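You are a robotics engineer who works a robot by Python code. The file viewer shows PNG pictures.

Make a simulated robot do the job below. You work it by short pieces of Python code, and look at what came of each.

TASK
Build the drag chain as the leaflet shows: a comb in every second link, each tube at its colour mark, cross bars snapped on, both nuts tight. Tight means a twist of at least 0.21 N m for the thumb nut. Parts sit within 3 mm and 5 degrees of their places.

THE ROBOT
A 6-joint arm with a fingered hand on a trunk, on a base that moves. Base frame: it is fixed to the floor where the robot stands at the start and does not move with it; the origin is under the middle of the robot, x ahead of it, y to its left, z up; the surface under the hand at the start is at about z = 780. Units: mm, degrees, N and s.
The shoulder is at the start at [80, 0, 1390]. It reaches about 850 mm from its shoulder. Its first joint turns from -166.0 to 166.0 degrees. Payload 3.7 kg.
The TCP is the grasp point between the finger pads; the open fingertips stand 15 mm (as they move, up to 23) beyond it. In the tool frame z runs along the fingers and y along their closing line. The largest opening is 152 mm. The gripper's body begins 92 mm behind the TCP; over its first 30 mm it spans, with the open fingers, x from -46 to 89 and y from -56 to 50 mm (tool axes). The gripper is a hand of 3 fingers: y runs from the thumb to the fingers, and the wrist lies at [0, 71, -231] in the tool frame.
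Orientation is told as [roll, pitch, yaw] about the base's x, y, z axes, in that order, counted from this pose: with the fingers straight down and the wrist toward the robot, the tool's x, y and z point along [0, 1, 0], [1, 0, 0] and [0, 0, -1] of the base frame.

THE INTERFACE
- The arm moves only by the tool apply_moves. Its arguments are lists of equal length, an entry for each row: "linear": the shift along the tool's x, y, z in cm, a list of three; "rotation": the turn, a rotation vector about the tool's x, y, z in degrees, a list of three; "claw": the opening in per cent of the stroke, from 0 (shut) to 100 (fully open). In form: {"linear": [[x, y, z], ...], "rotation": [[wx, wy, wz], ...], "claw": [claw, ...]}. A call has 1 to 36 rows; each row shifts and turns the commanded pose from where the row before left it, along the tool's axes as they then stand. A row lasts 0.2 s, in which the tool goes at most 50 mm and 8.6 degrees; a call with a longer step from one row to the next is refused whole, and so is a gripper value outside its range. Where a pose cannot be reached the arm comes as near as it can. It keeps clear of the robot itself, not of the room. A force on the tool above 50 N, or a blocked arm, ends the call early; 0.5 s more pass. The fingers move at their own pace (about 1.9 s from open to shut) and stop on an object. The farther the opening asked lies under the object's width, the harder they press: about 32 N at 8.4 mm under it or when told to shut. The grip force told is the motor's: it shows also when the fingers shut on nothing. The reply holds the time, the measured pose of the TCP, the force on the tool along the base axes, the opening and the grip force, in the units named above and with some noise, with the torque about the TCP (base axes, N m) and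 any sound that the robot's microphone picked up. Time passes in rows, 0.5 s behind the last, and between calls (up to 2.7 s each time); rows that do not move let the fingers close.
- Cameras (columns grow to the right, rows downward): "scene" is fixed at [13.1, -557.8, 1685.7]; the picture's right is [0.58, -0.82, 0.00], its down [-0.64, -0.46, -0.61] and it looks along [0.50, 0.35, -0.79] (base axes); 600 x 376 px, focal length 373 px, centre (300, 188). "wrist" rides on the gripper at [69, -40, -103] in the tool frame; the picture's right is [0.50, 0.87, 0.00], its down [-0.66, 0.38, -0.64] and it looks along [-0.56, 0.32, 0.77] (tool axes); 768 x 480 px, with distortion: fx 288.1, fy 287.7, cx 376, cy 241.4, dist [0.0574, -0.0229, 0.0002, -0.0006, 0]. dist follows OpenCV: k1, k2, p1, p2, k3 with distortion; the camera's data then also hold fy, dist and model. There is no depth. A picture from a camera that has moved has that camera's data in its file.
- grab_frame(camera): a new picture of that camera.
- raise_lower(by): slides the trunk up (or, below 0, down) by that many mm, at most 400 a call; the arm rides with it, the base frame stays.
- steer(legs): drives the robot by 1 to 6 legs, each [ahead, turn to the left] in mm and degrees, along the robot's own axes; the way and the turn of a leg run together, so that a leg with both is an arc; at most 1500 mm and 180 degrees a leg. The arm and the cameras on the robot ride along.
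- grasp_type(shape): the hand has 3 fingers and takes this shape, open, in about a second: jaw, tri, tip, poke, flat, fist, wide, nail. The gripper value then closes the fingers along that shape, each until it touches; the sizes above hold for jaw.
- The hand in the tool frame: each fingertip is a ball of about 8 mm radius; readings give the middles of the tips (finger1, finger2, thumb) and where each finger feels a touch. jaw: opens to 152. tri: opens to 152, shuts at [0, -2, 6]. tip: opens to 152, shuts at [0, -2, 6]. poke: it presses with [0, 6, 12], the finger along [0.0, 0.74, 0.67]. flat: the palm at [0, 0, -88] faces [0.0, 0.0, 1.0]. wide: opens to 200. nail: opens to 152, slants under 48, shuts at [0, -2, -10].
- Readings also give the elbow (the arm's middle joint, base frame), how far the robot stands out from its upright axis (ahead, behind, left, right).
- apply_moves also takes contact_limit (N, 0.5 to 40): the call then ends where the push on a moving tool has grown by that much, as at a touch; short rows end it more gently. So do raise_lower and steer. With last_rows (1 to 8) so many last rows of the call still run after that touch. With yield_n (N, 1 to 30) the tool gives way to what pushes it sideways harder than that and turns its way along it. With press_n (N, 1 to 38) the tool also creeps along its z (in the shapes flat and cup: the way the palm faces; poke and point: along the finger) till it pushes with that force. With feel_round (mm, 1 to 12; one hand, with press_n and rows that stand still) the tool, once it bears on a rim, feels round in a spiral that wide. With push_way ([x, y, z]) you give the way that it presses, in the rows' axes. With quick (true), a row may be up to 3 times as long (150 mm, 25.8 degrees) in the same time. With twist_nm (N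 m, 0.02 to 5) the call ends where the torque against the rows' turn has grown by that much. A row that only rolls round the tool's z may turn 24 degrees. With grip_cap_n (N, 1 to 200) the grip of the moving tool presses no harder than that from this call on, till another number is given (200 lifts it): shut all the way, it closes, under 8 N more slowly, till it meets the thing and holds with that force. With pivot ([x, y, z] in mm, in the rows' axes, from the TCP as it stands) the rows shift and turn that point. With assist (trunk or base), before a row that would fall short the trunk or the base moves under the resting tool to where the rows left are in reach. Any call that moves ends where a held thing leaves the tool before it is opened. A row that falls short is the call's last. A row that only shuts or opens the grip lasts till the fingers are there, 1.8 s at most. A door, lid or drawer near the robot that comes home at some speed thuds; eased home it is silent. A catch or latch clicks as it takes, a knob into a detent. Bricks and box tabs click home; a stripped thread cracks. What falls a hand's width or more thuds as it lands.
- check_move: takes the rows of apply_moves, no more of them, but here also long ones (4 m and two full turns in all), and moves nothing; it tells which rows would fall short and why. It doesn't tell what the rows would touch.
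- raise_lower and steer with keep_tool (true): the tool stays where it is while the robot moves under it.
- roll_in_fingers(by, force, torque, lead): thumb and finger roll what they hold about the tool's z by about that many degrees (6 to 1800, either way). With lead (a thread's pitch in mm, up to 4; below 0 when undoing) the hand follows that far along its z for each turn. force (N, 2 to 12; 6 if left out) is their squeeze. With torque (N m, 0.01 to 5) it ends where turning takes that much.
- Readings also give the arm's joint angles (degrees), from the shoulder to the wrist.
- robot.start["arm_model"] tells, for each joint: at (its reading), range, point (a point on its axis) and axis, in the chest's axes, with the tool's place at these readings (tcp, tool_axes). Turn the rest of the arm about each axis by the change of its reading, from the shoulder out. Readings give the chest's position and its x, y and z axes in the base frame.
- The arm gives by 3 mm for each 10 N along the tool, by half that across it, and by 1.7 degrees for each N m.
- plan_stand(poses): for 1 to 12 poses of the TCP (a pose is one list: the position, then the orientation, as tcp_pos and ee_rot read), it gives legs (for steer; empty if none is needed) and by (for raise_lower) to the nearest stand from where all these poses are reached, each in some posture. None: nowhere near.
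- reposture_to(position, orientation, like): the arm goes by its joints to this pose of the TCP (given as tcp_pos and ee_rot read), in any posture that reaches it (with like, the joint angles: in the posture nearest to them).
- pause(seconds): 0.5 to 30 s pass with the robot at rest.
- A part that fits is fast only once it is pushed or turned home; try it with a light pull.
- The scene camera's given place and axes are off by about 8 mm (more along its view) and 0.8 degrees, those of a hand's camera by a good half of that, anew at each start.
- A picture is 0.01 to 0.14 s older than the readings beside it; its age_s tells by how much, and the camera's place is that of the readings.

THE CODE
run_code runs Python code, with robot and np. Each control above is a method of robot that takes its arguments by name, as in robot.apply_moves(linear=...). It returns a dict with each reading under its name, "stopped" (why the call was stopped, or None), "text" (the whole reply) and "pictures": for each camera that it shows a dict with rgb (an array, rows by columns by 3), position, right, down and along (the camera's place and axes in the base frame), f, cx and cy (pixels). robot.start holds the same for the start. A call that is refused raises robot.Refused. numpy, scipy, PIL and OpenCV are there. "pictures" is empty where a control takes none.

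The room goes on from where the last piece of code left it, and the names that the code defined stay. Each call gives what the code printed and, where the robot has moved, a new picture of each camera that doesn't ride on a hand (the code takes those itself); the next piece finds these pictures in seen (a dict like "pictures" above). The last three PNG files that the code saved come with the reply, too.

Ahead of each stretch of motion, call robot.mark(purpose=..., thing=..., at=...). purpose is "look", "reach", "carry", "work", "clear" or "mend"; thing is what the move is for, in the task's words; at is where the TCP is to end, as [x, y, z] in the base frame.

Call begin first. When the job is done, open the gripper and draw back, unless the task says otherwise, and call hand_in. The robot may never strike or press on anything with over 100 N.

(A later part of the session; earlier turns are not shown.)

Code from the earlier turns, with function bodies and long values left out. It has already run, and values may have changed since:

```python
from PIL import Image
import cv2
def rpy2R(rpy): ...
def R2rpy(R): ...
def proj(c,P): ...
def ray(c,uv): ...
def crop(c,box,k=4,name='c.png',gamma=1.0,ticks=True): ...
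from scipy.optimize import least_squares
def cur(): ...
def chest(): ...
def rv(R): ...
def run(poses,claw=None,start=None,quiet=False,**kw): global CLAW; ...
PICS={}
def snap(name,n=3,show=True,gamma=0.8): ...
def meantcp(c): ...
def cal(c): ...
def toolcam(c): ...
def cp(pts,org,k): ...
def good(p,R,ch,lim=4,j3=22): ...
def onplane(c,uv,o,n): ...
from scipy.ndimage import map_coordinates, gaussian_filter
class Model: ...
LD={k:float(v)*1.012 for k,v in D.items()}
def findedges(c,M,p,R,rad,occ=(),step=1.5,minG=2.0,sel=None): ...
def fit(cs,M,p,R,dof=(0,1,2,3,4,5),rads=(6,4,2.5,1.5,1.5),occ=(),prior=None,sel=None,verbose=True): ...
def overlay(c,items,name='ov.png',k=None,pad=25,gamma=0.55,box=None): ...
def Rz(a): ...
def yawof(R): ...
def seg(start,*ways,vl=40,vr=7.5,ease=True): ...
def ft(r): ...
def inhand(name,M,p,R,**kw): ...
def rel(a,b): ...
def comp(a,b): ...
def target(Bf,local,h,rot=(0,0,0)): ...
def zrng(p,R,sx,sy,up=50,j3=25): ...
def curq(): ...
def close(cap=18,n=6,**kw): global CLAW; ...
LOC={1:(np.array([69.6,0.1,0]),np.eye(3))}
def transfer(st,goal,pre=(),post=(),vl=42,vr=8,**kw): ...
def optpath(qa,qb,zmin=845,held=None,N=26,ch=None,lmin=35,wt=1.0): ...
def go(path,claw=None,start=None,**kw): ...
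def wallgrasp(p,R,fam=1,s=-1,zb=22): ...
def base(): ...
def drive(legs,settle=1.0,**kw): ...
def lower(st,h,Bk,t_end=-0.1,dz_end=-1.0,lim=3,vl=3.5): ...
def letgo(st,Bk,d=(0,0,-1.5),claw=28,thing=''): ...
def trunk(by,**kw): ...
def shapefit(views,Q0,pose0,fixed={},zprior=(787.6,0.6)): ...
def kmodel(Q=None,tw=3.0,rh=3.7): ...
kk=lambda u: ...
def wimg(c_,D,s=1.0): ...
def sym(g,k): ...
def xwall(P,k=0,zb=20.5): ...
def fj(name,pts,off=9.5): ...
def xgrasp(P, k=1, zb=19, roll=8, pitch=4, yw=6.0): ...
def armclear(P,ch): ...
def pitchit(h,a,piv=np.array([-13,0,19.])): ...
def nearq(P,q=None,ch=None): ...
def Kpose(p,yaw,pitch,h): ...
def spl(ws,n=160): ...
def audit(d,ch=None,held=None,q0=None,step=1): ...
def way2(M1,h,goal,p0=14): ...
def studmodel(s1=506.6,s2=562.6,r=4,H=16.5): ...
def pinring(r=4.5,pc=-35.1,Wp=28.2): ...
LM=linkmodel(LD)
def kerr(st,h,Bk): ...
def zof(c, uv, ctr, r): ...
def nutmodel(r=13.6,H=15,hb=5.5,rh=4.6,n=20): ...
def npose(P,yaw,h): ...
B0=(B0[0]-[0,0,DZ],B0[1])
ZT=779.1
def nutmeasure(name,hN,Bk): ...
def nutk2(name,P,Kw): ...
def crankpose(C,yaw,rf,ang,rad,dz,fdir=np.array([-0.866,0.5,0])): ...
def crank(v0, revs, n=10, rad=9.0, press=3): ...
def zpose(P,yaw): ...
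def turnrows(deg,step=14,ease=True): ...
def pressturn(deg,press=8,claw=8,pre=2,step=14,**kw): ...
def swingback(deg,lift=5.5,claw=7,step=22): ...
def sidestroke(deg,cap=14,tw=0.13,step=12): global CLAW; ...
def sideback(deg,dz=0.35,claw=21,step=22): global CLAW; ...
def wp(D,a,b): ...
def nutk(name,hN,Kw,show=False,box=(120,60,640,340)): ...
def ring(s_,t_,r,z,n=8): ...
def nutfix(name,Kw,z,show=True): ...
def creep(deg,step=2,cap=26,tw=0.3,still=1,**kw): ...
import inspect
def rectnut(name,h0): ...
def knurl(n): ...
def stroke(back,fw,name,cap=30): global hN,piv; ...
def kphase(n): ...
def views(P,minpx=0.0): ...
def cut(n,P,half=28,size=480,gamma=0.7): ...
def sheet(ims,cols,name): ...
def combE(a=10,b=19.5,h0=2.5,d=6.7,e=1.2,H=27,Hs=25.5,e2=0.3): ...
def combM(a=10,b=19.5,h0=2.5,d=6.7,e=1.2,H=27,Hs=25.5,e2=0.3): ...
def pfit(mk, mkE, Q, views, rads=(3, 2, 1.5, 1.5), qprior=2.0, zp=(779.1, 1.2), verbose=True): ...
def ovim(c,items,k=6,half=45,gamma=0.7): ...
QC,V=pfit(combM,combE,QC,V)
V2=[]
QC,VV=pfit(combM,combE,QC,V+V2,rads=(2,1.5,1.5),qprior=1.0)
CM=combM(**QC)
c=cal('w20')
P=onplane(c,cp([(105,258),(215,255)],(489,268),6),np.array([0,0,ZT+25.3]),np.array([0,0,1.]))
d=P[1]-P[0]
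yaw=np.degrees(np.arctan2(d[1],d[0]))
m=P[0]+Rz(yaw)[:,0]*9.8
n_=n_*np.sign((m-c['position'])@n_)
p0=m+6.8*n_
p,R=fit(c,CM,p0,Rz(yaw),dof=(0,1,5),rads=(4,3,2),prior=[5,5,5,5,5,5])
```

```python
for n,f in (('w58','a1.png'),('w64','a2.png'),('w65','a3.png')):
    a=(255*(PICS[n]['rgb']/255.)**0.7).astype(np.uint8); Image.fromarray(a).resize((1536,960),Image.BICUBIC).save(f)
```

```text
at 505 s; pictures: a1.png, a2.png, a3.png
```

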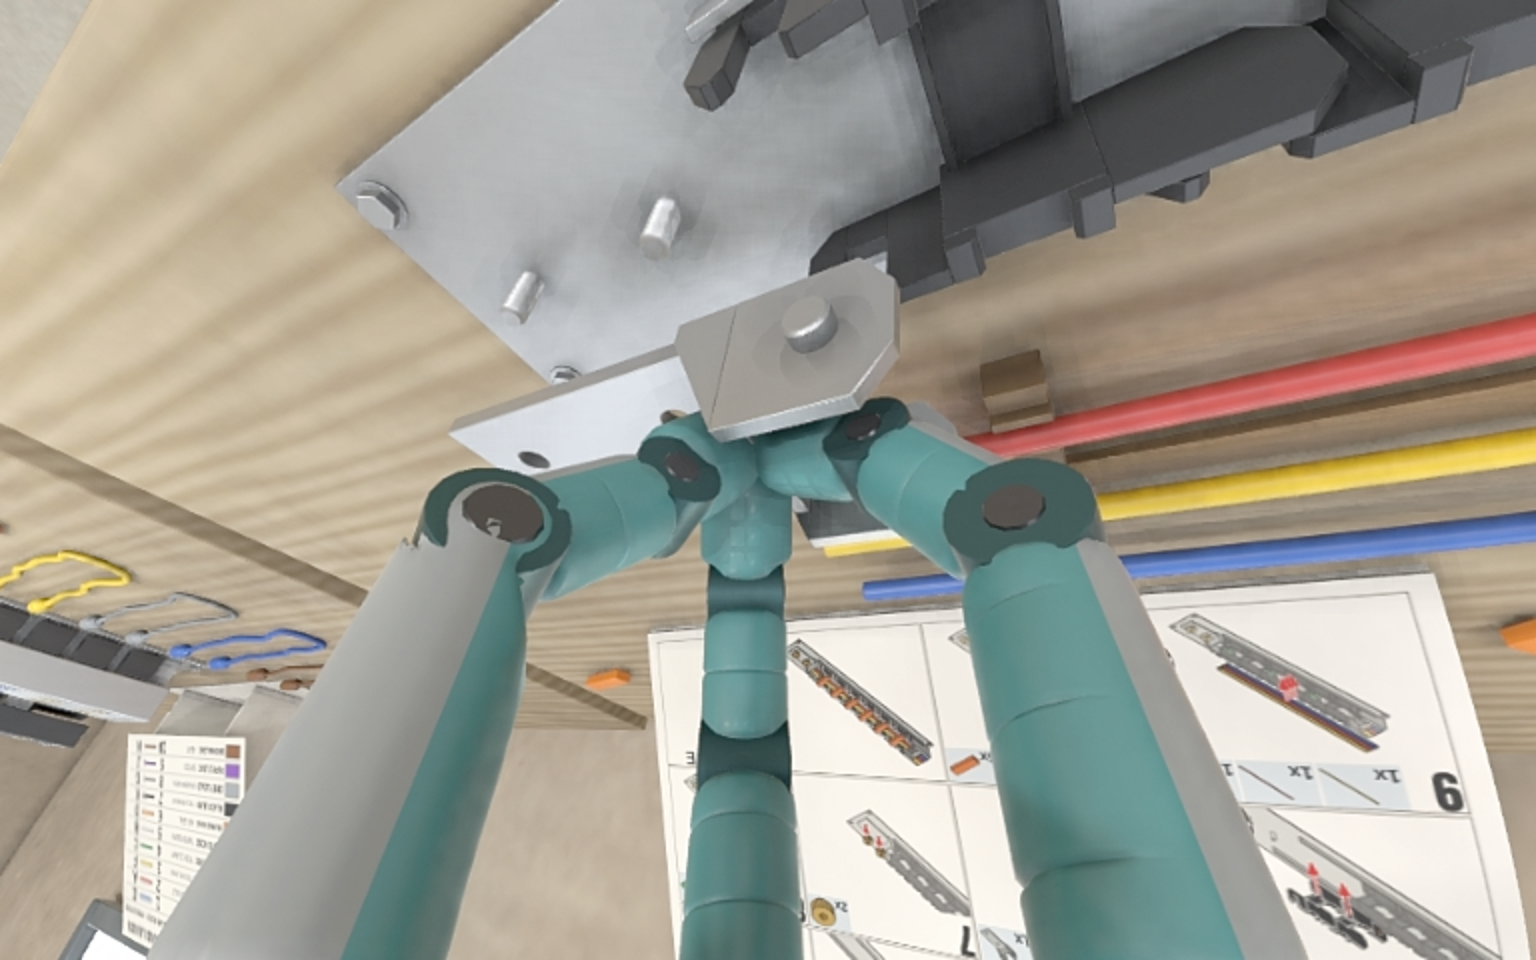

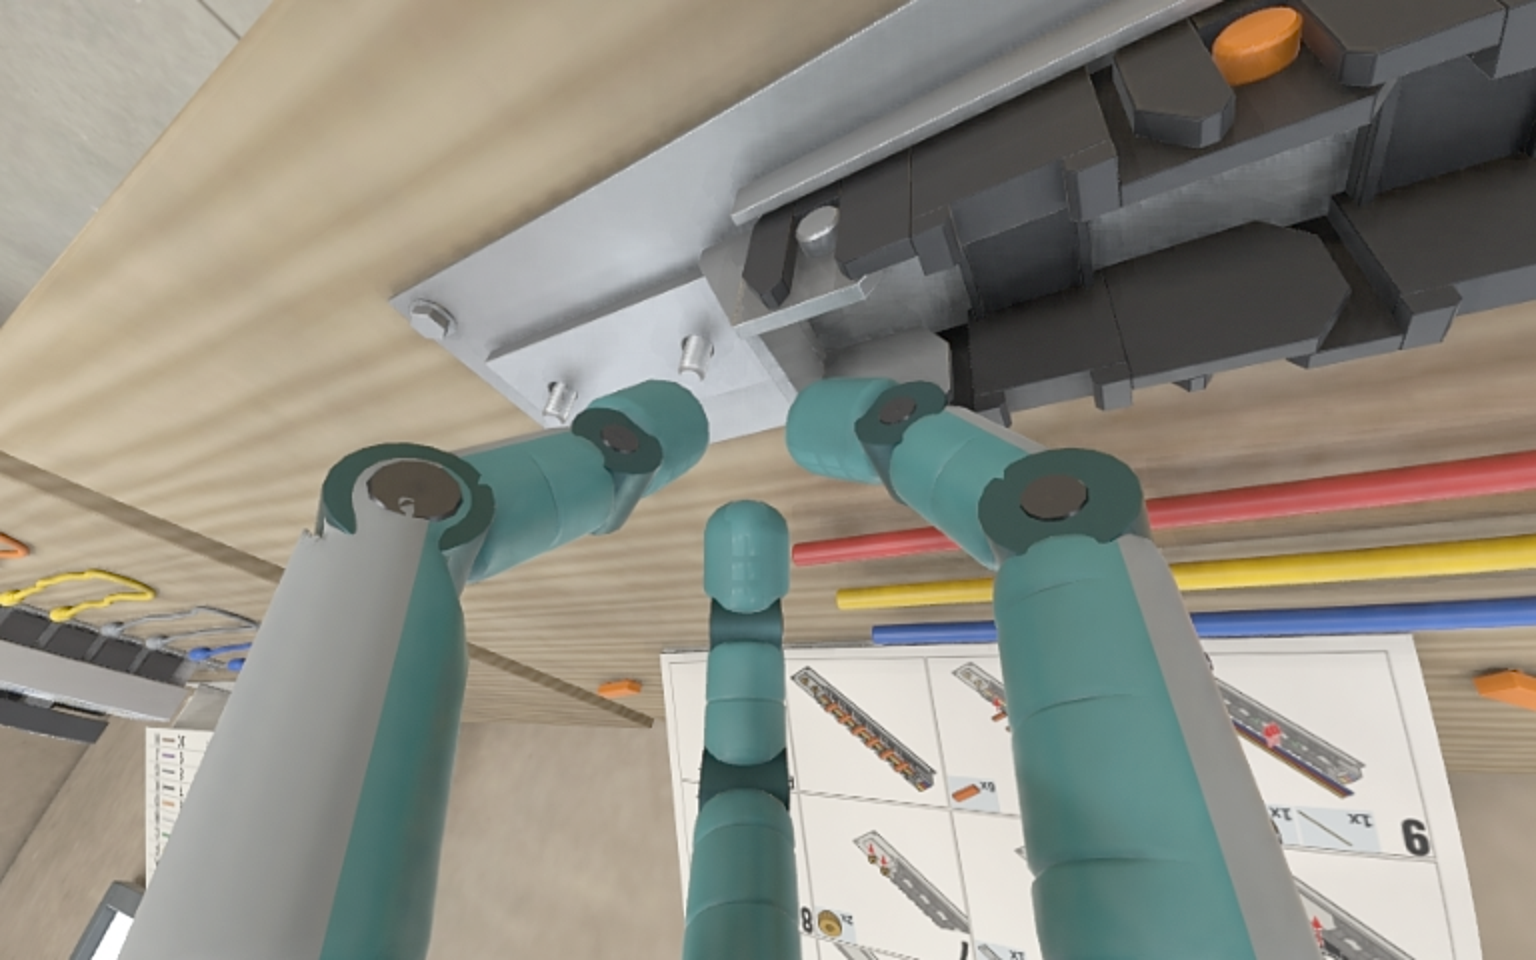

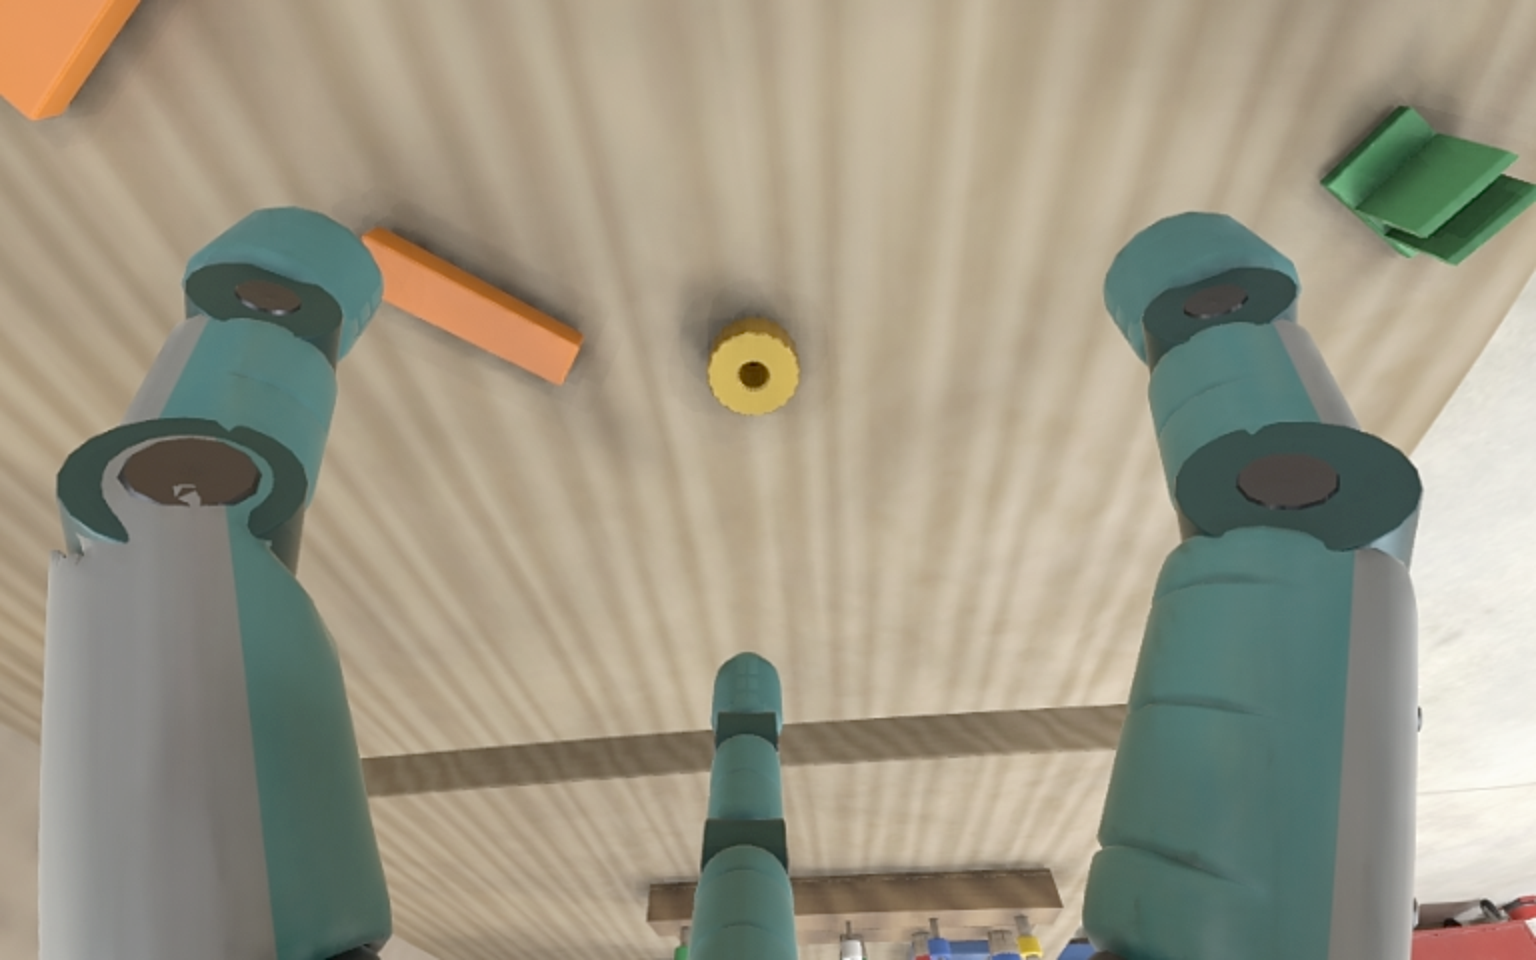

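```python
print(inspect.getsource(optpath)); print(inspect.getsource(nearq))
for n in ['w64','w65','w63','w91','w93','w94','w52','w53','w57']: print(n,PICS[n].get('fingertips'))
def teal(n):
    a=PICS[n]['rgb'].astype(float); r,g,b=a[...,0],a[...,1],a[...,2]
    return gaussian_filter(((g-r)/(g+r+1)),0.5)
m=teal('w64'); Image.fromarray((np.clip(m*600+60,0,255)).astype(np.uint8)).resize((1536,960)).save('a1.png')
```

```text
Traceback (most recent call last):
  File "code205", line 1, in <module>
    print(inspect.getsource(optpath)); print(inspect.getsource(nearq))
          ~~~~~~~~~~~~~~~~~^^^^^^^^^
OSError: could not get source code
at 505 s; pictures: none, as the robot has not moved
```

```python
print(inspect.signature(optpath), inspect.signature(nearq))
for n in ['w64','w65','w63','w91','w93','w94','w52','w53','w57']: print(n,PICS[n].get('fingertips'))
def teal(n):
    a=PICS[n]['rgb'].astype(float); r,g,b=a[...,0],a[...,1],a[...,2]
    return gaussian_filter(((g-r)/(g+r+1)),0.5)
m=teal('w64'); Image.fromarray((np.clip(m*600+60,0,255)).astype(np.uint8)).resize((1536,960)).save('a1.png')
```

```text
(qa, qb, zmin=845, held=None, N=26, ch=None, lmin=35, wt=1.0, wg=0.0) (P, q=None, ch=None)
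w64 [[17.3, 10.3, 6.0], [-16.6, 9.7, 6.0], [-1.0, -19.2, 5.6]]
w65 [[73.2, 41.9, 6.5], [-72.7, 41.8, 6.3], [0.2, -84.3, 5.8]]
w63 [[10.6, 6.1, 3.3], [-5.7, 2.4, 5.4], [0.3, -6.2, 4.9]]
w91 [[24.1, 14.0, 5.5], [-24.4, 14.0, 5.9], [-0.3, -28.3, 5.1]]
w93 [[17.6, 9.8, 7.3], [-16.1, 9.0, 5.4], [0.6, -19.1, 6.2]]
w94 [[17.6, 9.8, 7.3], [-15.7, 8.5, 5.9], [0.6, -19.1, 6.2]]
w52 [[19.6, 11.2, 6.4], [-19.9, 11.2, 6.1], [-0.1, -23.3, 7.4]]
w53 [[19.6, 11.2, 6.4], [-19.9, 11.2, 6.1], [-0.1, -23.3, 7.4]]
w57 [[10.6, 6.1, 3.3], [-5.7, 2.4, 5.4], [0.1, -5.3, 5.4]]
at 505 s; pictures: a1.png
```

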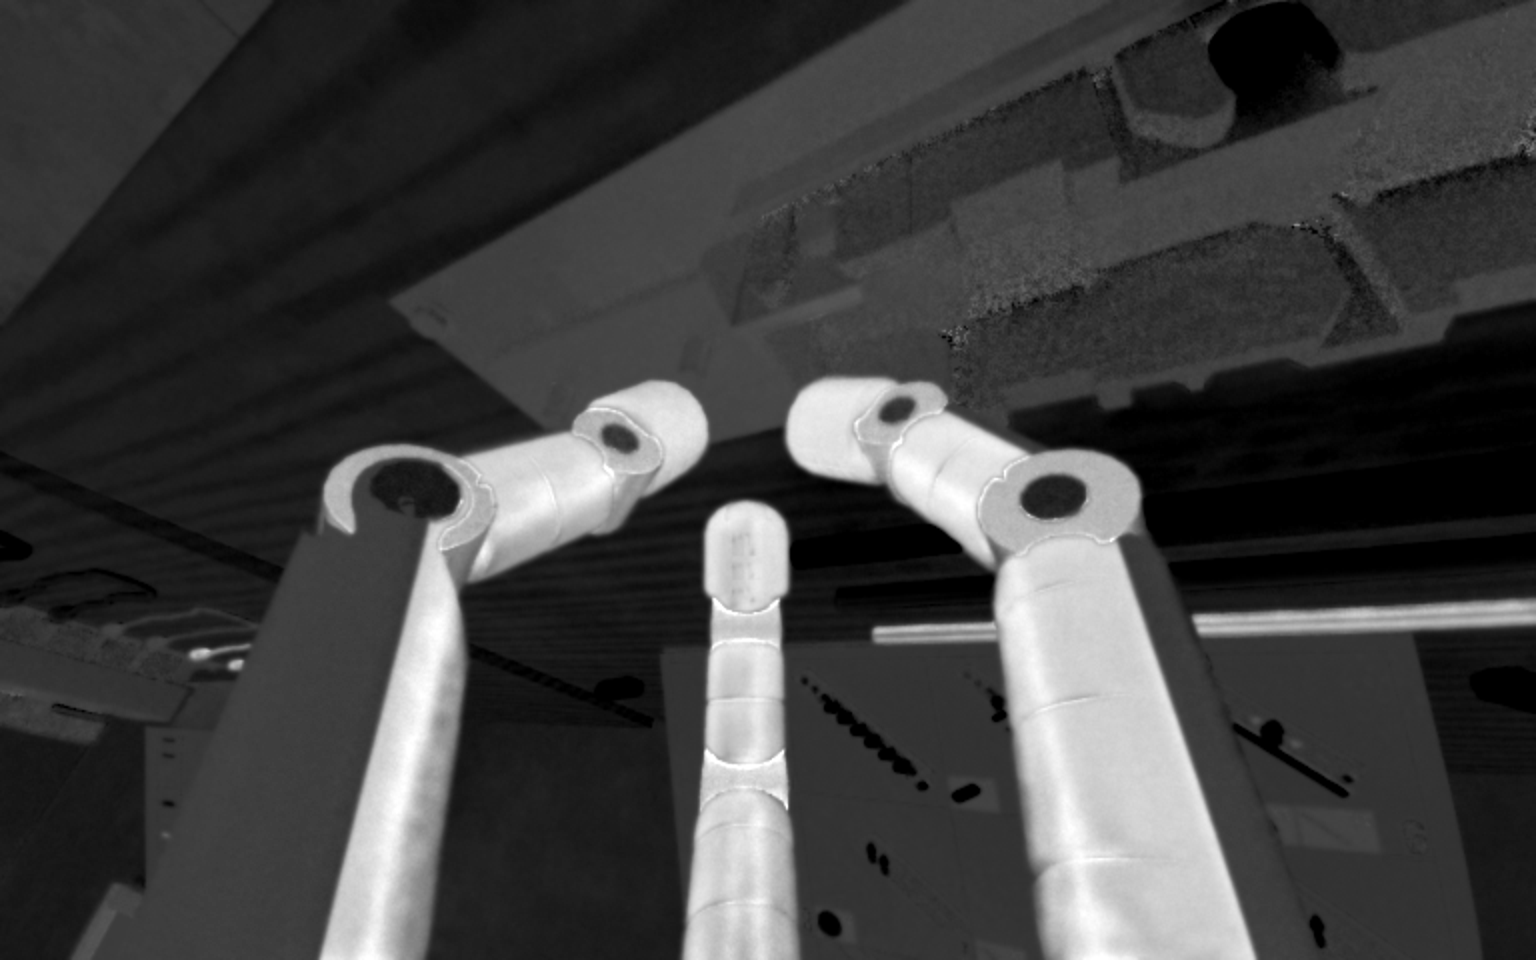

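```python
def fdirs(): return [np.array([np.cos(np.radians(a)),np.sin(np.radians(a)),0]) for a in (30,150,270)]
def fitfinger(n,boxes,x0,rs=None):
    c=toolcam(PICS[n]); m=(teal(n)>0.12).astype(np.uint8)
    cs,_=cv2.findContours(cv2.resize(m,None,fx=1,fy=1),cv2.RETR_LIST,cv2.CHAIN_APPROX_NONE); C=np.vstack([x[:,0] for x in cs]).astype(float)
    pts=[C[(C[:,0]>b[0])&(C[:,0]<b[2])&(C[:,1]>b[1])&(C[:,1]<b[3])] for b in boxes]
    def sd(x,P,u):
        r0,z0,al_,w,th_,e=x[:6]; a=np.radians(al_); ax=-u*np.sin(a)+np.array([0,0,1.])*np.cos(a); nn=u*np.cos(a)+np.array([0,0,1.])*np.sin(a); v=np.cross([0,0,1.],u)
        q=P-(u*r0+[0,0,z0]); h=np.maximum(q@ax,0); return (np.sqrt((q@v/w)**2+(q@nn/th_)**2+(h/e)**2)-1)*w
    def f(x):
        out=[]
        for u,pp in zip(fdirs(),pts):
            d=ray(c,pp); t=np.linspace(95,175,161); P=c['position']+d[:,None]*t[None,:,None]
            out.append(sd(x,P+np.r_[x[6:8],0],u).min(1)+0.25)
        return np.r_[np.concatenate(out),x[6:8]*2]
    s=least_squares(f,np.r_[x0,0,0],loss='soft_l1',f_scale=0.3,diff_step=1e-3,x_scale=1); print(n,s.x.round(2),np.sqrt(np.mean(s.fun**2)).round(2),[len(p) for p in pts],np.sqrt(np.diag(np.linalg.inv(s.jac.T@s.jac))).round(2)); return s.x
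FX=fitfinger('w64',[(388,183,436,240),(348,245,400,285),(305,185,358,238)],[21.,2.,30,10.5,10,10])
a=np.radians(FX[2]); print('lowest',FX[1]+np.hypot(FX[5]*np.cos(a),FX[4]*np.sin(a)),'inner',FX[0]-np.hypot(FX[5]*np.sin(a),FX[4]*np.cos(a)))
```

```text
w64 [  71.78 -934.64    3.47   38.89   55.47  936.69  -17.2     9.75] 2.22 [102, 88, 125] [  67.75 1307.86    5.64   25.73   40.22 1313.31    0.87    0.73]
lowest 0.336631891917591 inner -7.446366958270289
at 505 s; pictures: none, as the robot has not moved
```

```python
def fsd(x,P,u):
    r0,z0,al_,w,th_,e=x[:6]; a=np.radians(al_); ax=-u*np.sin(a)+np.array([0,0,1.])*np.cos(a); nn=u*np.cos(a)+np.array([0,0,1.])*np.sin(a); v=np.cross([0,0,1.],u)
    q=P-(u*r0+[0,0,z0]); h=q@ax; h=np.where(h>0,h/e,np.minimum(h+18,0)/8); return (np.sqrt((q@v/w)**2+(q@nn/th_)**2+h**2)-1)*10
def fitfinger(n,boxes,x0,show=True):
    c=toolcam(PICS[n]); m=(teal(n)>0.14).astype(np.uint8)
    cs,_=cv2.findContours(m,cv2.RETR_LIST,cv2.CHAIN_APPROX_NONE); C=np.vstack([x[:,0] for x in cs]).astype(float)
    pts=[C[(C[:,0]>b[0])&(C[:,0]<b[2])&(C[:,1]>b[1])&(C[:,1]<b[3])] for b in boxes]; t=np.linspace(85,185,201)
    def f(x):
        out=[]
        for u,pp in zip(fdirs(),pts):
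            P=c['position']+ray(c,pp)[:,None]*t[None,:,None]; out.append(fsd(x,P+np.r_[x[6:8],0],u).min(1)+0.25)
        return np.r_[np.concatenate(out),x[6:8]*1,(x[:6]-x0)/np.array([5,5,20,3,3,3])]
    s=least_squares(f,np.r_[x0,0.01,0.01],loss='soft_l1',f_scale=0.3); x=s.x; print(n,x.round(2),np.sqrt(np.mean(s.fun**2)).round(2))
    uu,vv=np.meshgrid(np.arange(270,490,0.5),np.arange(160,320,0.5)); 
    im=crop(c,(270,160,490,320),6,None,0.8)
    U=np.c_[uu.ravel(),vv.ravel()][::1]; d=ray(c,U); t2=np.linspace(95,175,41)
    for u in fdirs():
        M=(fsd(x,c['position']+d[:,None]*t2[None,:,None]+np.r_[x[6:8],0],u).min(1)<0).reshape(uu.shape).astype(np.uint8)
        for cc in cv2.findContours(M,cv2.RETR_LIST,cv2.CHAIN_APPROX_NONE)[0]:
            for q in cc[:,0]: cv2.circle(im,(int(q[0]*3+3),int(q[1]*3+3)),1,(255,0,0),-1)
    for pp in pts:
        for q in pp: cv2.circle(im,(int((q[0]-270+.5)*6),int((q[1]-160+.5)*6)),1,(255,255,0),-1)
    Image.fromarray(im).save('a1.png'); return x
FX=fitfinger('w64',[(388,183,428,240),(348,245,400,280),(315,185,358,232)],np.array([23.,3.,30,10.5,10.5,10.5]))
a=np.radians(FX[2]); print('lowest',FX[1]+np.hypot(FX[5]*np.cos(a),FX[4]*np.sin(a)),'inner',FX[0]-np.hypot(FX[5]*np.sin(a),FX[4]*np.cos(a)))
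```

```text
w64 [19.62  9.06 48.38  9.93 10.27  5.97 -0.02  0.49] 1.7
lowest 17.70335569932886 inner 11.466842855929661
at 505 s; pictures: a1.png
```

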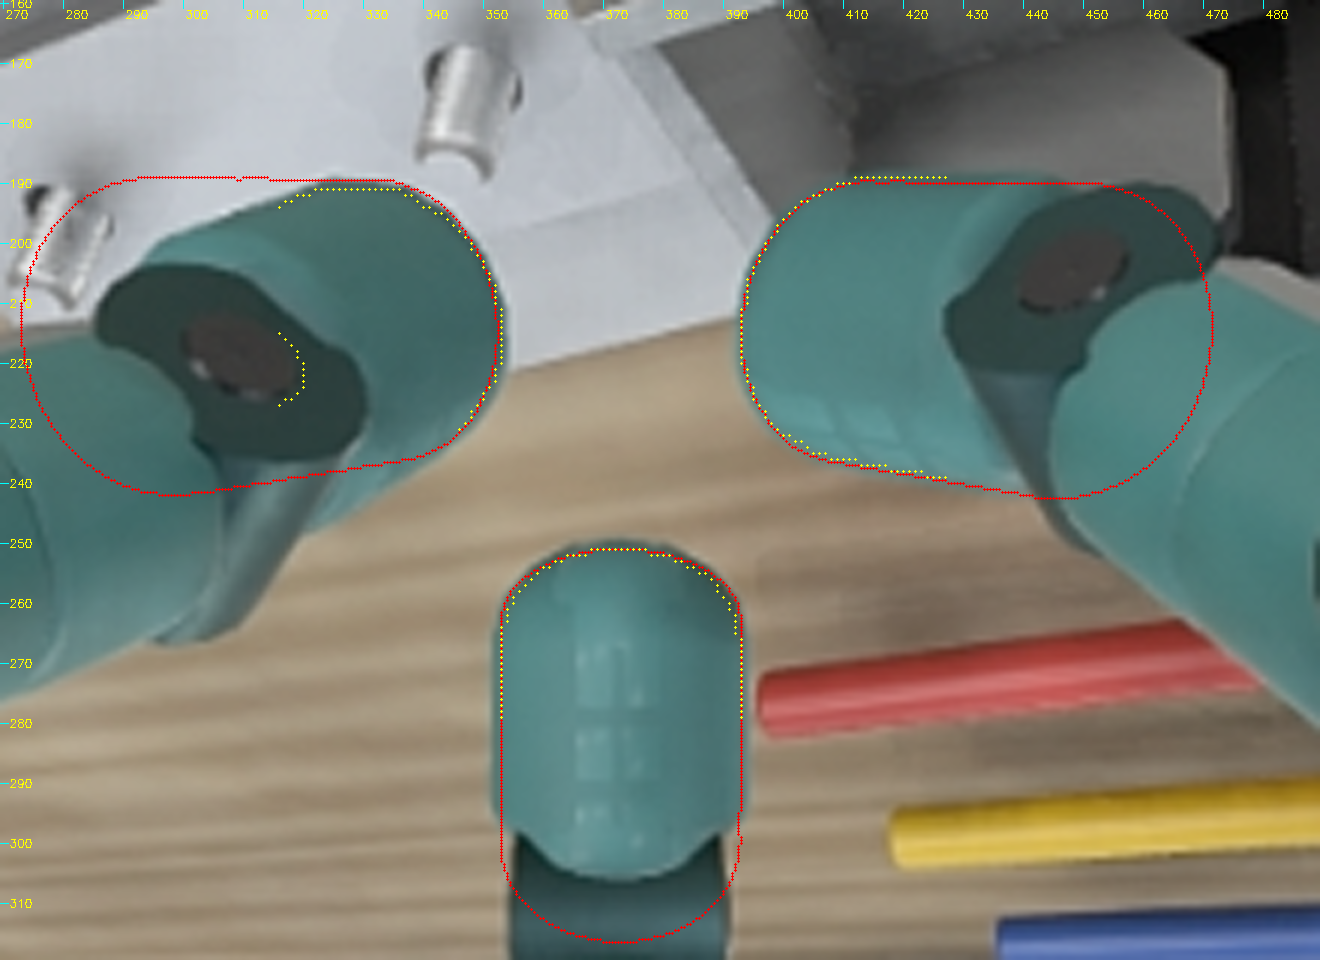

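```python
C1=(np.array([430.0,402.3,ZT]),Rz(46.8)); C2=(np.array([783.6,72.7,ZT]),Rz(59.2))
ch=chest(); sh=ch[0]+ch[1]@[80,0,0]; print(sh)
def wrap(a): return (a+180)%360-180
for nm,C in (('C1',C1),('C2',C2)):
    for k in range(6):
        y=wrap(yawof(C[1])+90+60*k); P=zpose(C[0]+[0,0,27],y)
        print(nm,round(y,1),['thumb','f1','f2'][[0,2,1,0,2,1][k]],zrng(*P,sh[0],sh[1]),[q.round().tolist() for q in good(*P,ch,3,20)])
for l in (2,4,6):
    Lw=comp(B0,LOC[l])
    for k in range(6):
        y=wrap(yawof(Lw[1])+90+60*k); P=zpose(Lw[0]+[0,0,49],y)
        print('L',l,round(y,1),['thumb','f1','f2'][[0,2,1,0,2,1][k]],zrng(*P,sh[0],sh[1]),[q.round().tolist() for q in good(*P,ch,3,20)])
```

```text
[ 411.388  175.036 1435.484]
C1 136.8 thumb ---------- []
C1 -163.2 f2 L1320-1480 [[-115.0, -13.0, 0.0, 98.0, -40.0, -84.0, -89.0]]
C1 -103.2 f1 L1330-1480 [[-101.0, -22.0, 0.0, 105.0, -11.0, -44.0, -162.0]]
C1 -43.2 thumb R1270-1480 [[-80.0, -17.0, 0.0, 101.0, 39.0, -72.0, 103.0]]
C1 16.8 f2 R1470-1480 [[-83.0, -5.0, 0.0, 91.0, 33.0, -108.0, 58.0]]
C1 76.8 f1 ---------- []
C2 149.2 thumb L1210-1480 [[0.0, 4.0, 0.0, 80.0, -17.0, -47.0, -154.0]]
C2 -150.8 f2 R1210-1480 [[12.0, 8.0, 0.0, 75.0, 36.0, -62.0, 116.0]]
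C2 -90.8 f1 R1400-1480 [[13.0, 23.0, 0.0, 53.0, 36.0, -94.0, 62.0]]
C2 -30.8 thumb ---------- [[6.0, 38.0, 0.0, 24.0, 8.0, -101.0, 12.0]]
C2 29.2 f2 ---------- [[-3.0, 31.0, 0.0, 38.0, -24.0, -102.0, -36.0]]
C2 89.2 f1 L1300-1480 [[-7.0, 15.0, 0.0, 65.0, -41.0, -80.0, -87.0]]
L 2 -6.3 thumb ---------- []
L 2 53.7 f2 ---------- []
L 2 113.7 f1 L1450-1480 [[-82.0, -43.0, 0.0, 118.0, -27.0, -105.0, -44.0]]
L 2 173.7 thumb R1450-1480 [[131.0, -43.0, 0.0, 118.0, 27.0, -105.0, 43.0]]
L 2 -126.3 f2 ---------- []
L 2 -66.3 f1 ---------- []
L 4 -6.3 thumb ---------- [[50.0, -16.0, 0.0, 106.0, -35.0, -111.0, -62.0]]
L 4 53.7 f2 L1350-1480 [[47.0, -28.0, 0.0, 113.0, -39.0, -72.0, -105.0]]
L 4 113.7 f1 R1360-1480 [[80.0, -32.0, 0.0, 115.0, 22.0, -48.0, 145.0]]
L 4 173.7 thumb R1390-1480 [[94.0, -22.0, 0.0, 110.0, 40.0, -95.0, 82.0]]
L 4 -126.3 f2 ---------- []
L 4 -66.3 f1 ---------- []
L 6 -6.3 thumb L1440-1480 [[64.0, 5.0, 0.0, 85.0, -38.0, -103.0, -74.0]]
L 6 53.7 f2 L1260-1480 [[66.0, -7.0, 0.0, 98.0, -32.0, -65.0, -125.0]]
L 6 113.7 f1 R1240-1480 [[82.0, -9.0, 0.0, 100.0, 21.0, -56.0, 146.0]]
L 6 173.7 thumb R1380-1480 [[90.0, 1.0, 0.0, 89.0, 40.0, -94.0, 86.0]]
L 6 -126.3 f2 ---------- []
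L 6 -66.3 f1 ---------- []
at 505 s; pictures: none, as the robot has not moved
```

```python
def fingersd(P,r,x=None):
    # distance-like value from tool-frame points to the three fingertips at tip radius r
    x=np.array(FX[:6]); x[0]=r; return np.array([fsd(x,P,u).min() for u in fdirs()])
cpts=np.array([[s,sg*t,z] for s in np.linspace(-9.8,9.8,29) for sg in(-1,1) for t,z in [(8.08,z) for z in np.arange(12,22.6,0.5)]+[(7.4,23.4),(6.76,24.3)]])
def combgrip(hz):
    # comb frame: single finger (thumb) on -t side; tool x=-s.. ; returns r,d
    def f(x):
        P=np.c_[cpts[:,0],cpts[:,1]-x[1],hz-cpts[:,2]]; return fingersd(P,x[0])[[0,2]]
    s=least_squares(f,[18,2.]); return s.x.round(2)
for hz in (24,25.3,27,29): print(hz,combgrip(hz))
st=cur(); Kn=(np.array([410.9,-217.6,804.5]),rpy2R([0,0,-157.]))
up=(Kn[0]+[0,0,45],Kn[1])
def gpose(C,yaw,single,hz,d):
    R=rpy2R([0,0,yaw]); a=np.radians(yaw+{'thumb':180,'f1':60,'f2':-60}[single]); return C[0]+[0,0,hz]-d*np.array([np.cos(a),np.sin(a),0]),R
G=gpose(C2,-90.8,'f1',25.3,2.0); hov=(G[0]+[0,0,45],G[1])
path=transfer(up,hov,pre=[(up[0]+[0,0,15],up[1])],post=[(hov[0]+[0,0,20],hov[1])],zmin=850,lmin=50)
audit([up]+path); print(armclear(G,chest()))
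```

```text
24 [19.19  2.96]
25.3 [19.19  2.96]
27 [19.19  2.96]
29 [19.01  2.96]
low z [846, 851, 851, 850, 850, 850, 850, 850, 850, 850, 850, 851, 850, 850, 850] leaf 49.0 wall 187.0 elbow z 1098.0 tilt 6.0 q [  13.    4.   66.   35. -110.   64.] [  87.   23.   93.   44. -107.   75.]
rows 15 feasible True
q min [  13.    5.   62.   35. -110.   62.] max [  87.   23.   93.   44. -103.   75.] jump 8.6 leaf 51.0 wall 187.0 low [832, 847, 851, 851, 850, 850, 850, 850, 850, 850, 850, 850, 850, 849, 836, 831]
[([13.0, 22.0, 0.0, 53.0, 36.0, -94.0, 62.0], 'wrist', [781.0, 3.0, 1035.0], 'leaf-axis', np.float64(96.0), 'leaf hand', np.float64(36.0), 'wall', np.float64(187.0))]
at 505 s; pictures: none, as the robot has not moved
```

```python
robot.mark(purpose='clear',thing='thumb nut',at=up[0].round(1).tolist())
st=cur(); m=(Kn[0],Kn[1])
r=run([st,m,(m[0]+[0,0,5],m[1]),(m[0]+[0,0,18],m[1]),up],claw=[21,21,21,22,24],start=st,grip_cap_n=7)
G=gpose(C2,-90.8,'f1',25.3,3.0); hov=(G[0]+[0,0,40],G[1])
robot.mark(purpose='reach',thing='comb',at=G[0].round(1).tolist())
path=transfer(up,hov,pre=[(up[0]+[0,0,15],up[1])],post=[(hov[0]+[0,0,20],hov[1])],zmin=850,lmin=50)
r=go(path,28,start=up)
snap('w210',4); c=cal('w210'); C2=fit(c,CM,*C2,dof=(0,1,2,5),rads=(6,4,2.5,1.5),prior=[5,5,1.5,1,1,3]); overlay(c,[(CM,*C2)],'ov.png',k=6,gamma=0.8)
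```

```text
time_s: 506.8 | tcp_pos: [408.8, -218.2, 851.7] | ee_rot: [0.1, -0.1, -158.2] | force: [0.4, 0.3, -0.6] | ft_torque: [-0.01, -0.04, -0.01] | opening: 36.9 | grasp_force: 0.1 | joint angles: [87.2, 23.2, 0.0, 62.8, 35.0, -105.9, 62.9] {"joints allow a turn about the tool's z of": [100.0, -30.0]}
   err [-2.1 -0.6  2.2] [-0.13  0.05 -1.2 ]
low z [846, 851, 851, 850, 850, 850, 850, 850, 850, 850, 850, 851, 851, 852, 851] leaf 49.0 wall 188.0 elbow z 1099.0 tilt 8.0 q [  13.    5.   66.   35. -110.   64.] [  87.   23.   90.   47. -106.   77.]
rows 15 feasible True
time_s: 510.3 | tcp_pos: [786.4, 66.5, 844.7] | ee_rot: [0.0, -0.1, -92.1] | force: [0.8, -0.7, 0.0] | ft_torque: [0.01, 0.01, 0.0] | opening: 42.1 | grasp_force: 0.2 | joint angles: [13.8, 21.1, 0.0, 64.6, 36.8, -101.5, 68.9] {"joints allow a turn about the tool's z of": [100.0, -50.0]}
   err [ 5.4 -7.7  0.3] [-0.1  0.  -1.3]
fit n [299] of [305] rms 0.24 p [782.9   72.64 778.58] rpy [ 0.    0.   59.12] sd [0.28 0.24 0.68 0.37]
at 510 s; pictures: scene, w210.png, ov.png
```

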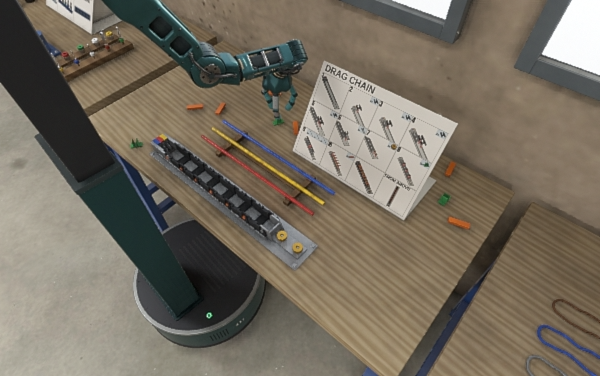

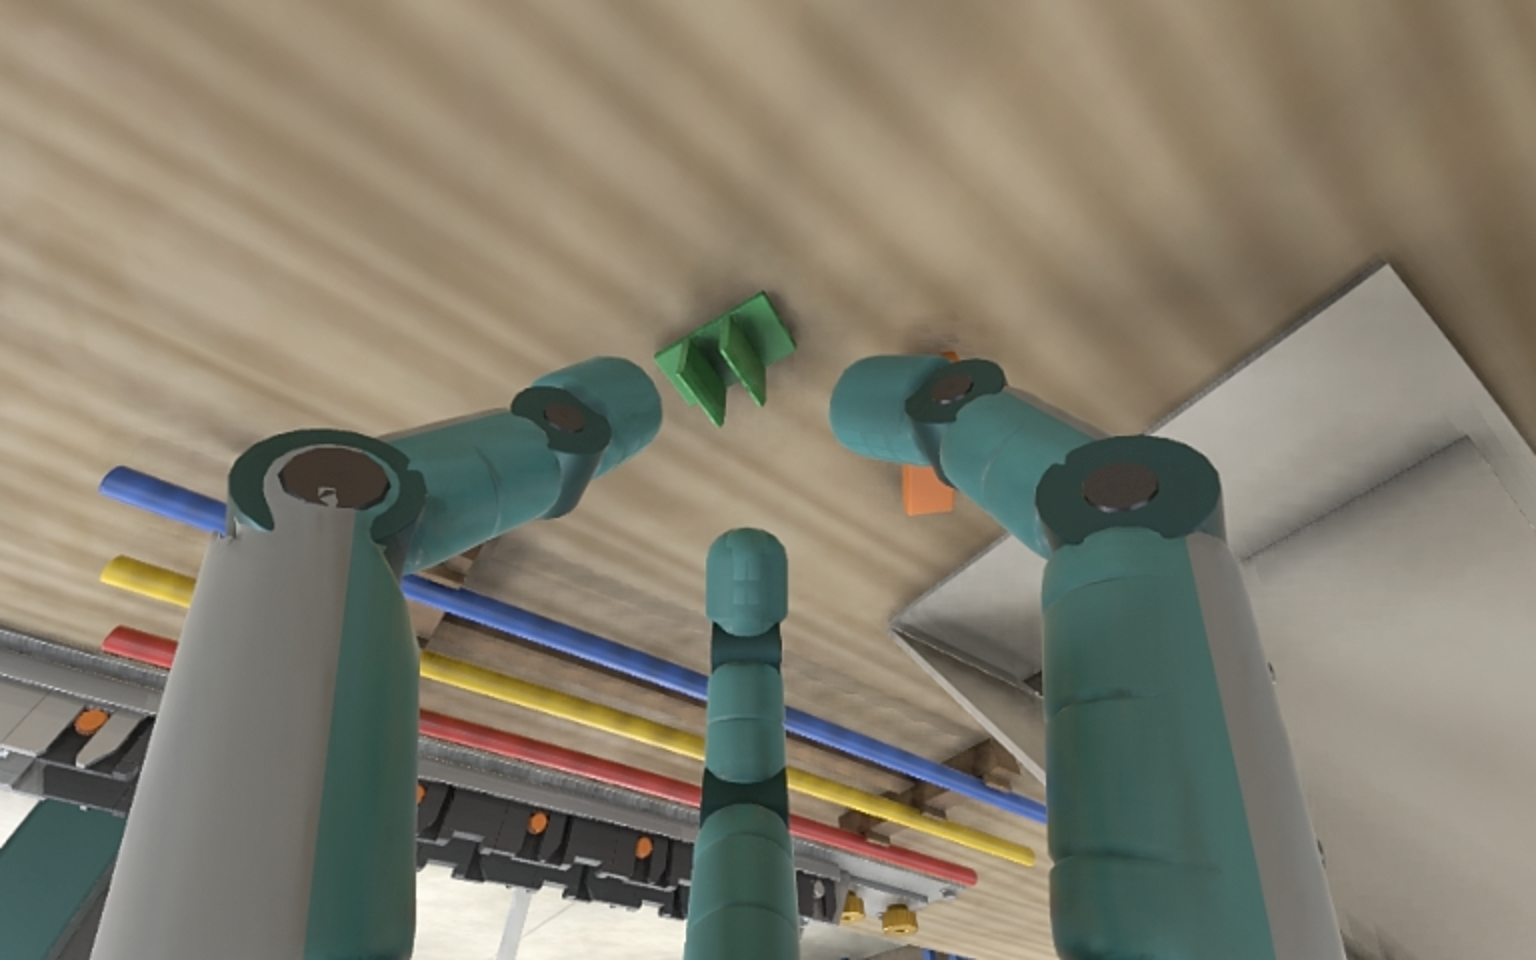

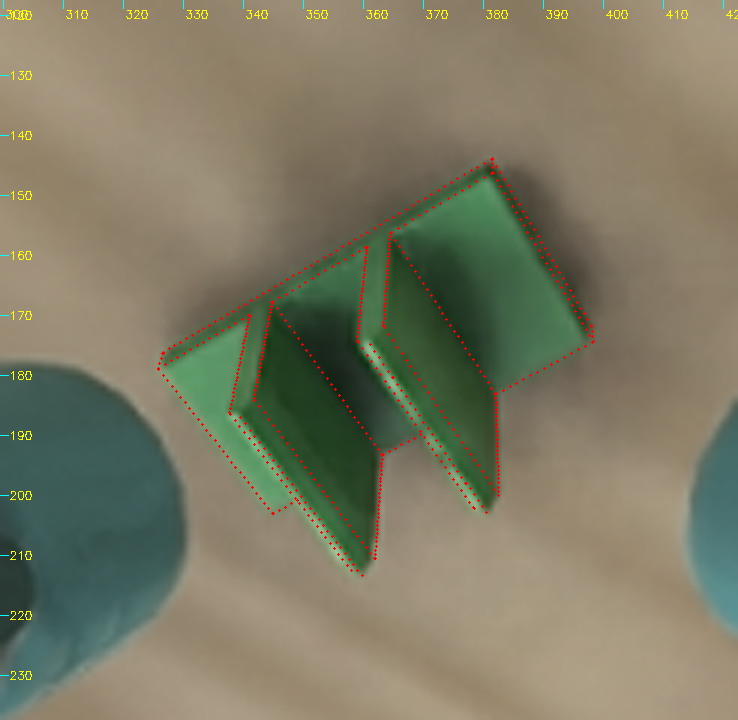

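```python
st=meantcp(PICS['w210'])
G=gpose(C2,yawof(C2[1])-150,'f1',25.3,3.0)
path=seg(st,(G[0]+[0,0,22],G[1]),G,vl=14,vr=3)
r=go(path,list(np.linspace(28,22,len(path))),start=st)
snap('w211',4,show=False); c=cal('w211'); st=meantcp(PICS['w211']); C2=fit(c,CM,*C2,dof=(0,1,2,5),rads=(5,3,2,1.5),prior=[5,5,1.5,1,1,3]); overlay(c,[(CM,*C2)],'ov.png',k=5,gamma=0.8,box=(280,150,470,310))
a=rel(C2,st); print('tcp in comb',a[0].round(2),yawof(a[1]).round(1)); ft(r)
```

```text
time_s: 511.8 | tcp_pos: [780.1, 74.0, 803.5] | ee_rot: [0.3, 0.0, -90.7] | force: [-0.3, -0.2, -0.4] | ft_torque: [0.0, -0.03, -0.03] | opening: 32.4 | grasp_force: 0.0 | joint angles: [13.3, 21.9, 0.0, 54.2, 36.1, -94.1, 62.2] {"joints allow a turn about the tool's z of": [100.0, -250.0]}
   err [-0.2 -0.2 -0.4] [-0.   -0.3   0.18]
fit n [244] of [246] rms 0.22 p [783.27  72.61 778.48] rpy [ 0.    0.   58.92] sd [0.35 0.2  0.57 0.37]
tcp in comb [-0.27  3.67 25.2 ] -59.7
  tips [[21.4, 11.9, 6.5], [-21.1, 12.7, 6.6], [0.4, -25.5, 5.6]] touch None grip 0.0 open 32.4
at 512 s; pictures: scene, ov.png
```

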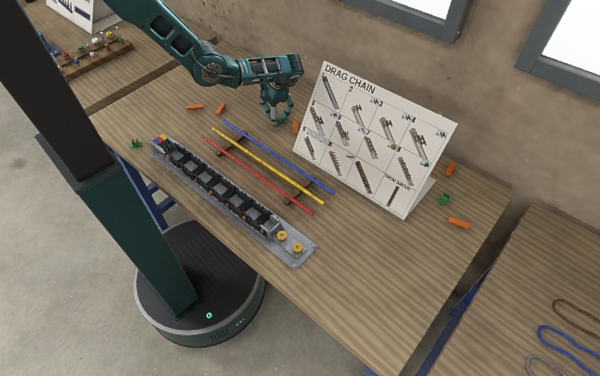

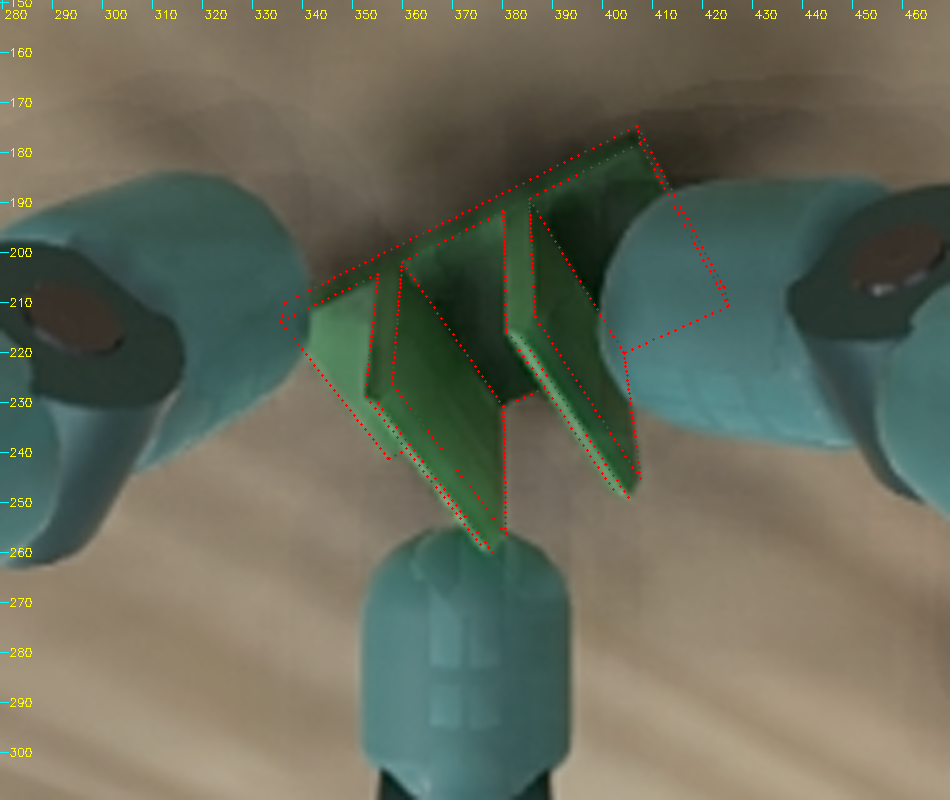

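```python
r=close(7,n=3)
snap('w212',4,show=False); st=meantcp(PICS['w212']); h=inhand('w212',CM,*rel(st,C2),rads=(6,4,2.5,1.5)); Cw=comp(st,h); print(Cw[0].round(1),rv(C2[1].T@Cw[1]).round(1))
overlay(toolcam(PICS['w212']),[(CM,*h)],'ov.png',k=5,gamma=0.8,box=(280,150,470,310))
```

```text
time_s: 513.1 | tcp_pos: [779.9, 74.1, 803.5] | ee_rot: [0.3, 0.0, -90.8] | force: [0.3, 0.0, -0.8] | ft_torque: [0.03, 0.02, 0.0] | opening: 19.1 | grasp_force: 6.9 | joint angles: [13.4, 21.8, 0.0, 54.3, 36.2, -94.1, 62.2] {'mean force': [-0.24, 0.16, 0.33], 'touch': [[10.0, 5.8, 5.8], [-9.2, 4.8, 6.5], [1.5, -12.2, 6.5]], "joints allow a turn about the tool's z of": [100.0, -250.0]}
  tips [[14.6, 8.9, 6.2], [-14.3, 8.0, 5.5], [0.3, -18.4, 5.3]] touch [[10.0, 5.8, 5.8], [-9.2, 4.8, 6.5], [1.5, -12.2, 6.5]] grip 6.9 open 19.1
fit n [149] of [156] rms 0.21 p [ 1.75  1.04 23.99] rpy [-179.52   -2.23  -56.41] sd [0.53 0.33 0.97 0.45 1.49 0.44]
[781.6  73.3 779.7] [ 0.3  2.  -3.4]
at 513 s; pictures: scene, ov.png
```

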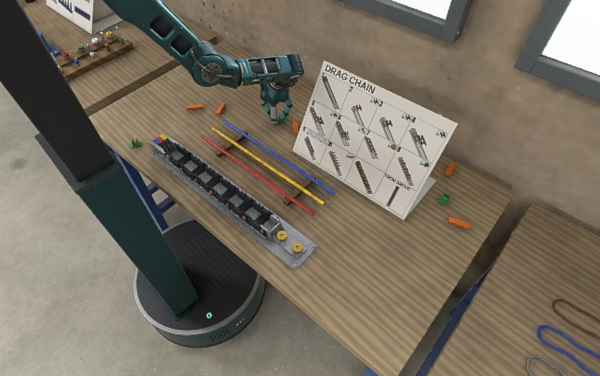

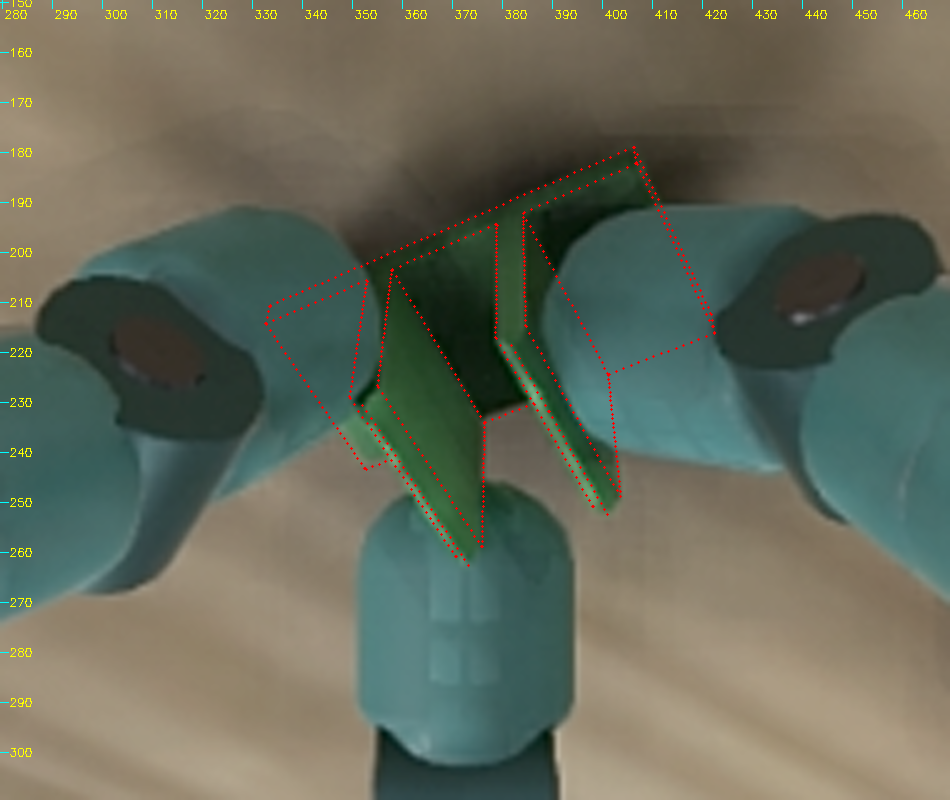

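```python
hC=h
def hpts(M,h): return np.vstack([np.array(s) for s in M.solids])@h[1].T+h[0]
def flat(h):  # drop small tilts that the fit cannot tell
    return h
L4=comp(B0,LOC[4]); hov=target(L4,(0,0,46),hC); 
print(R2rpy(hov[1]))
robot.mark(purpose='carry',thing='comb',at=target(L4,(0,0,22),hC)[0].round(1).tolist())
path=transfer(st,hov,pre=[(st[0]+[0,0,35],st[1])],post=[(hov[0]+[0,0,18],hov[1])],zmin=842,lmin=45,held=hpts(CM,hC))
audit([st]+path,held=hpts(CM,hC)); print([p[0].round().tolist() for p in path[::3]])
```

```text
[  1.63592404   1.59409111 117.31815176]
low z [814, 836, 848, 851, 851, 850, 848, 846, 844, 843, 843, 842, 843, 844, 845] leaf 48.0 wall 189.0 elbow z 1092.0 tilt 2.0 q [  13.  -35.   66.   21. -103.   68.] [ 79.  20. 125.  42. -53. 144.]
rows 22 feasible True
q min [  13.  -34.   54.   22. -103.   62.] max [ 79.  22. 124.  42. -50. 143.] jump 12.0 leaf 37.0 wall 189.0 low [779, 830, 850, 851, 848, 845, 843, 842, 843, 844, 844, 829]
[[780.0, 74.0, 825.0], [741.0, 47.0, 874.0], [686.0, 30.0, 875.0], [629.0, 19.0, 871.0], [572.0, 12.0, 868.0], [517.0, 8.0, 868.0], [462.0, 7.0, 869.0], [439.0, 7.0, 853.0]]
at 513 s; pictures: none, as the robot has not moved
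```

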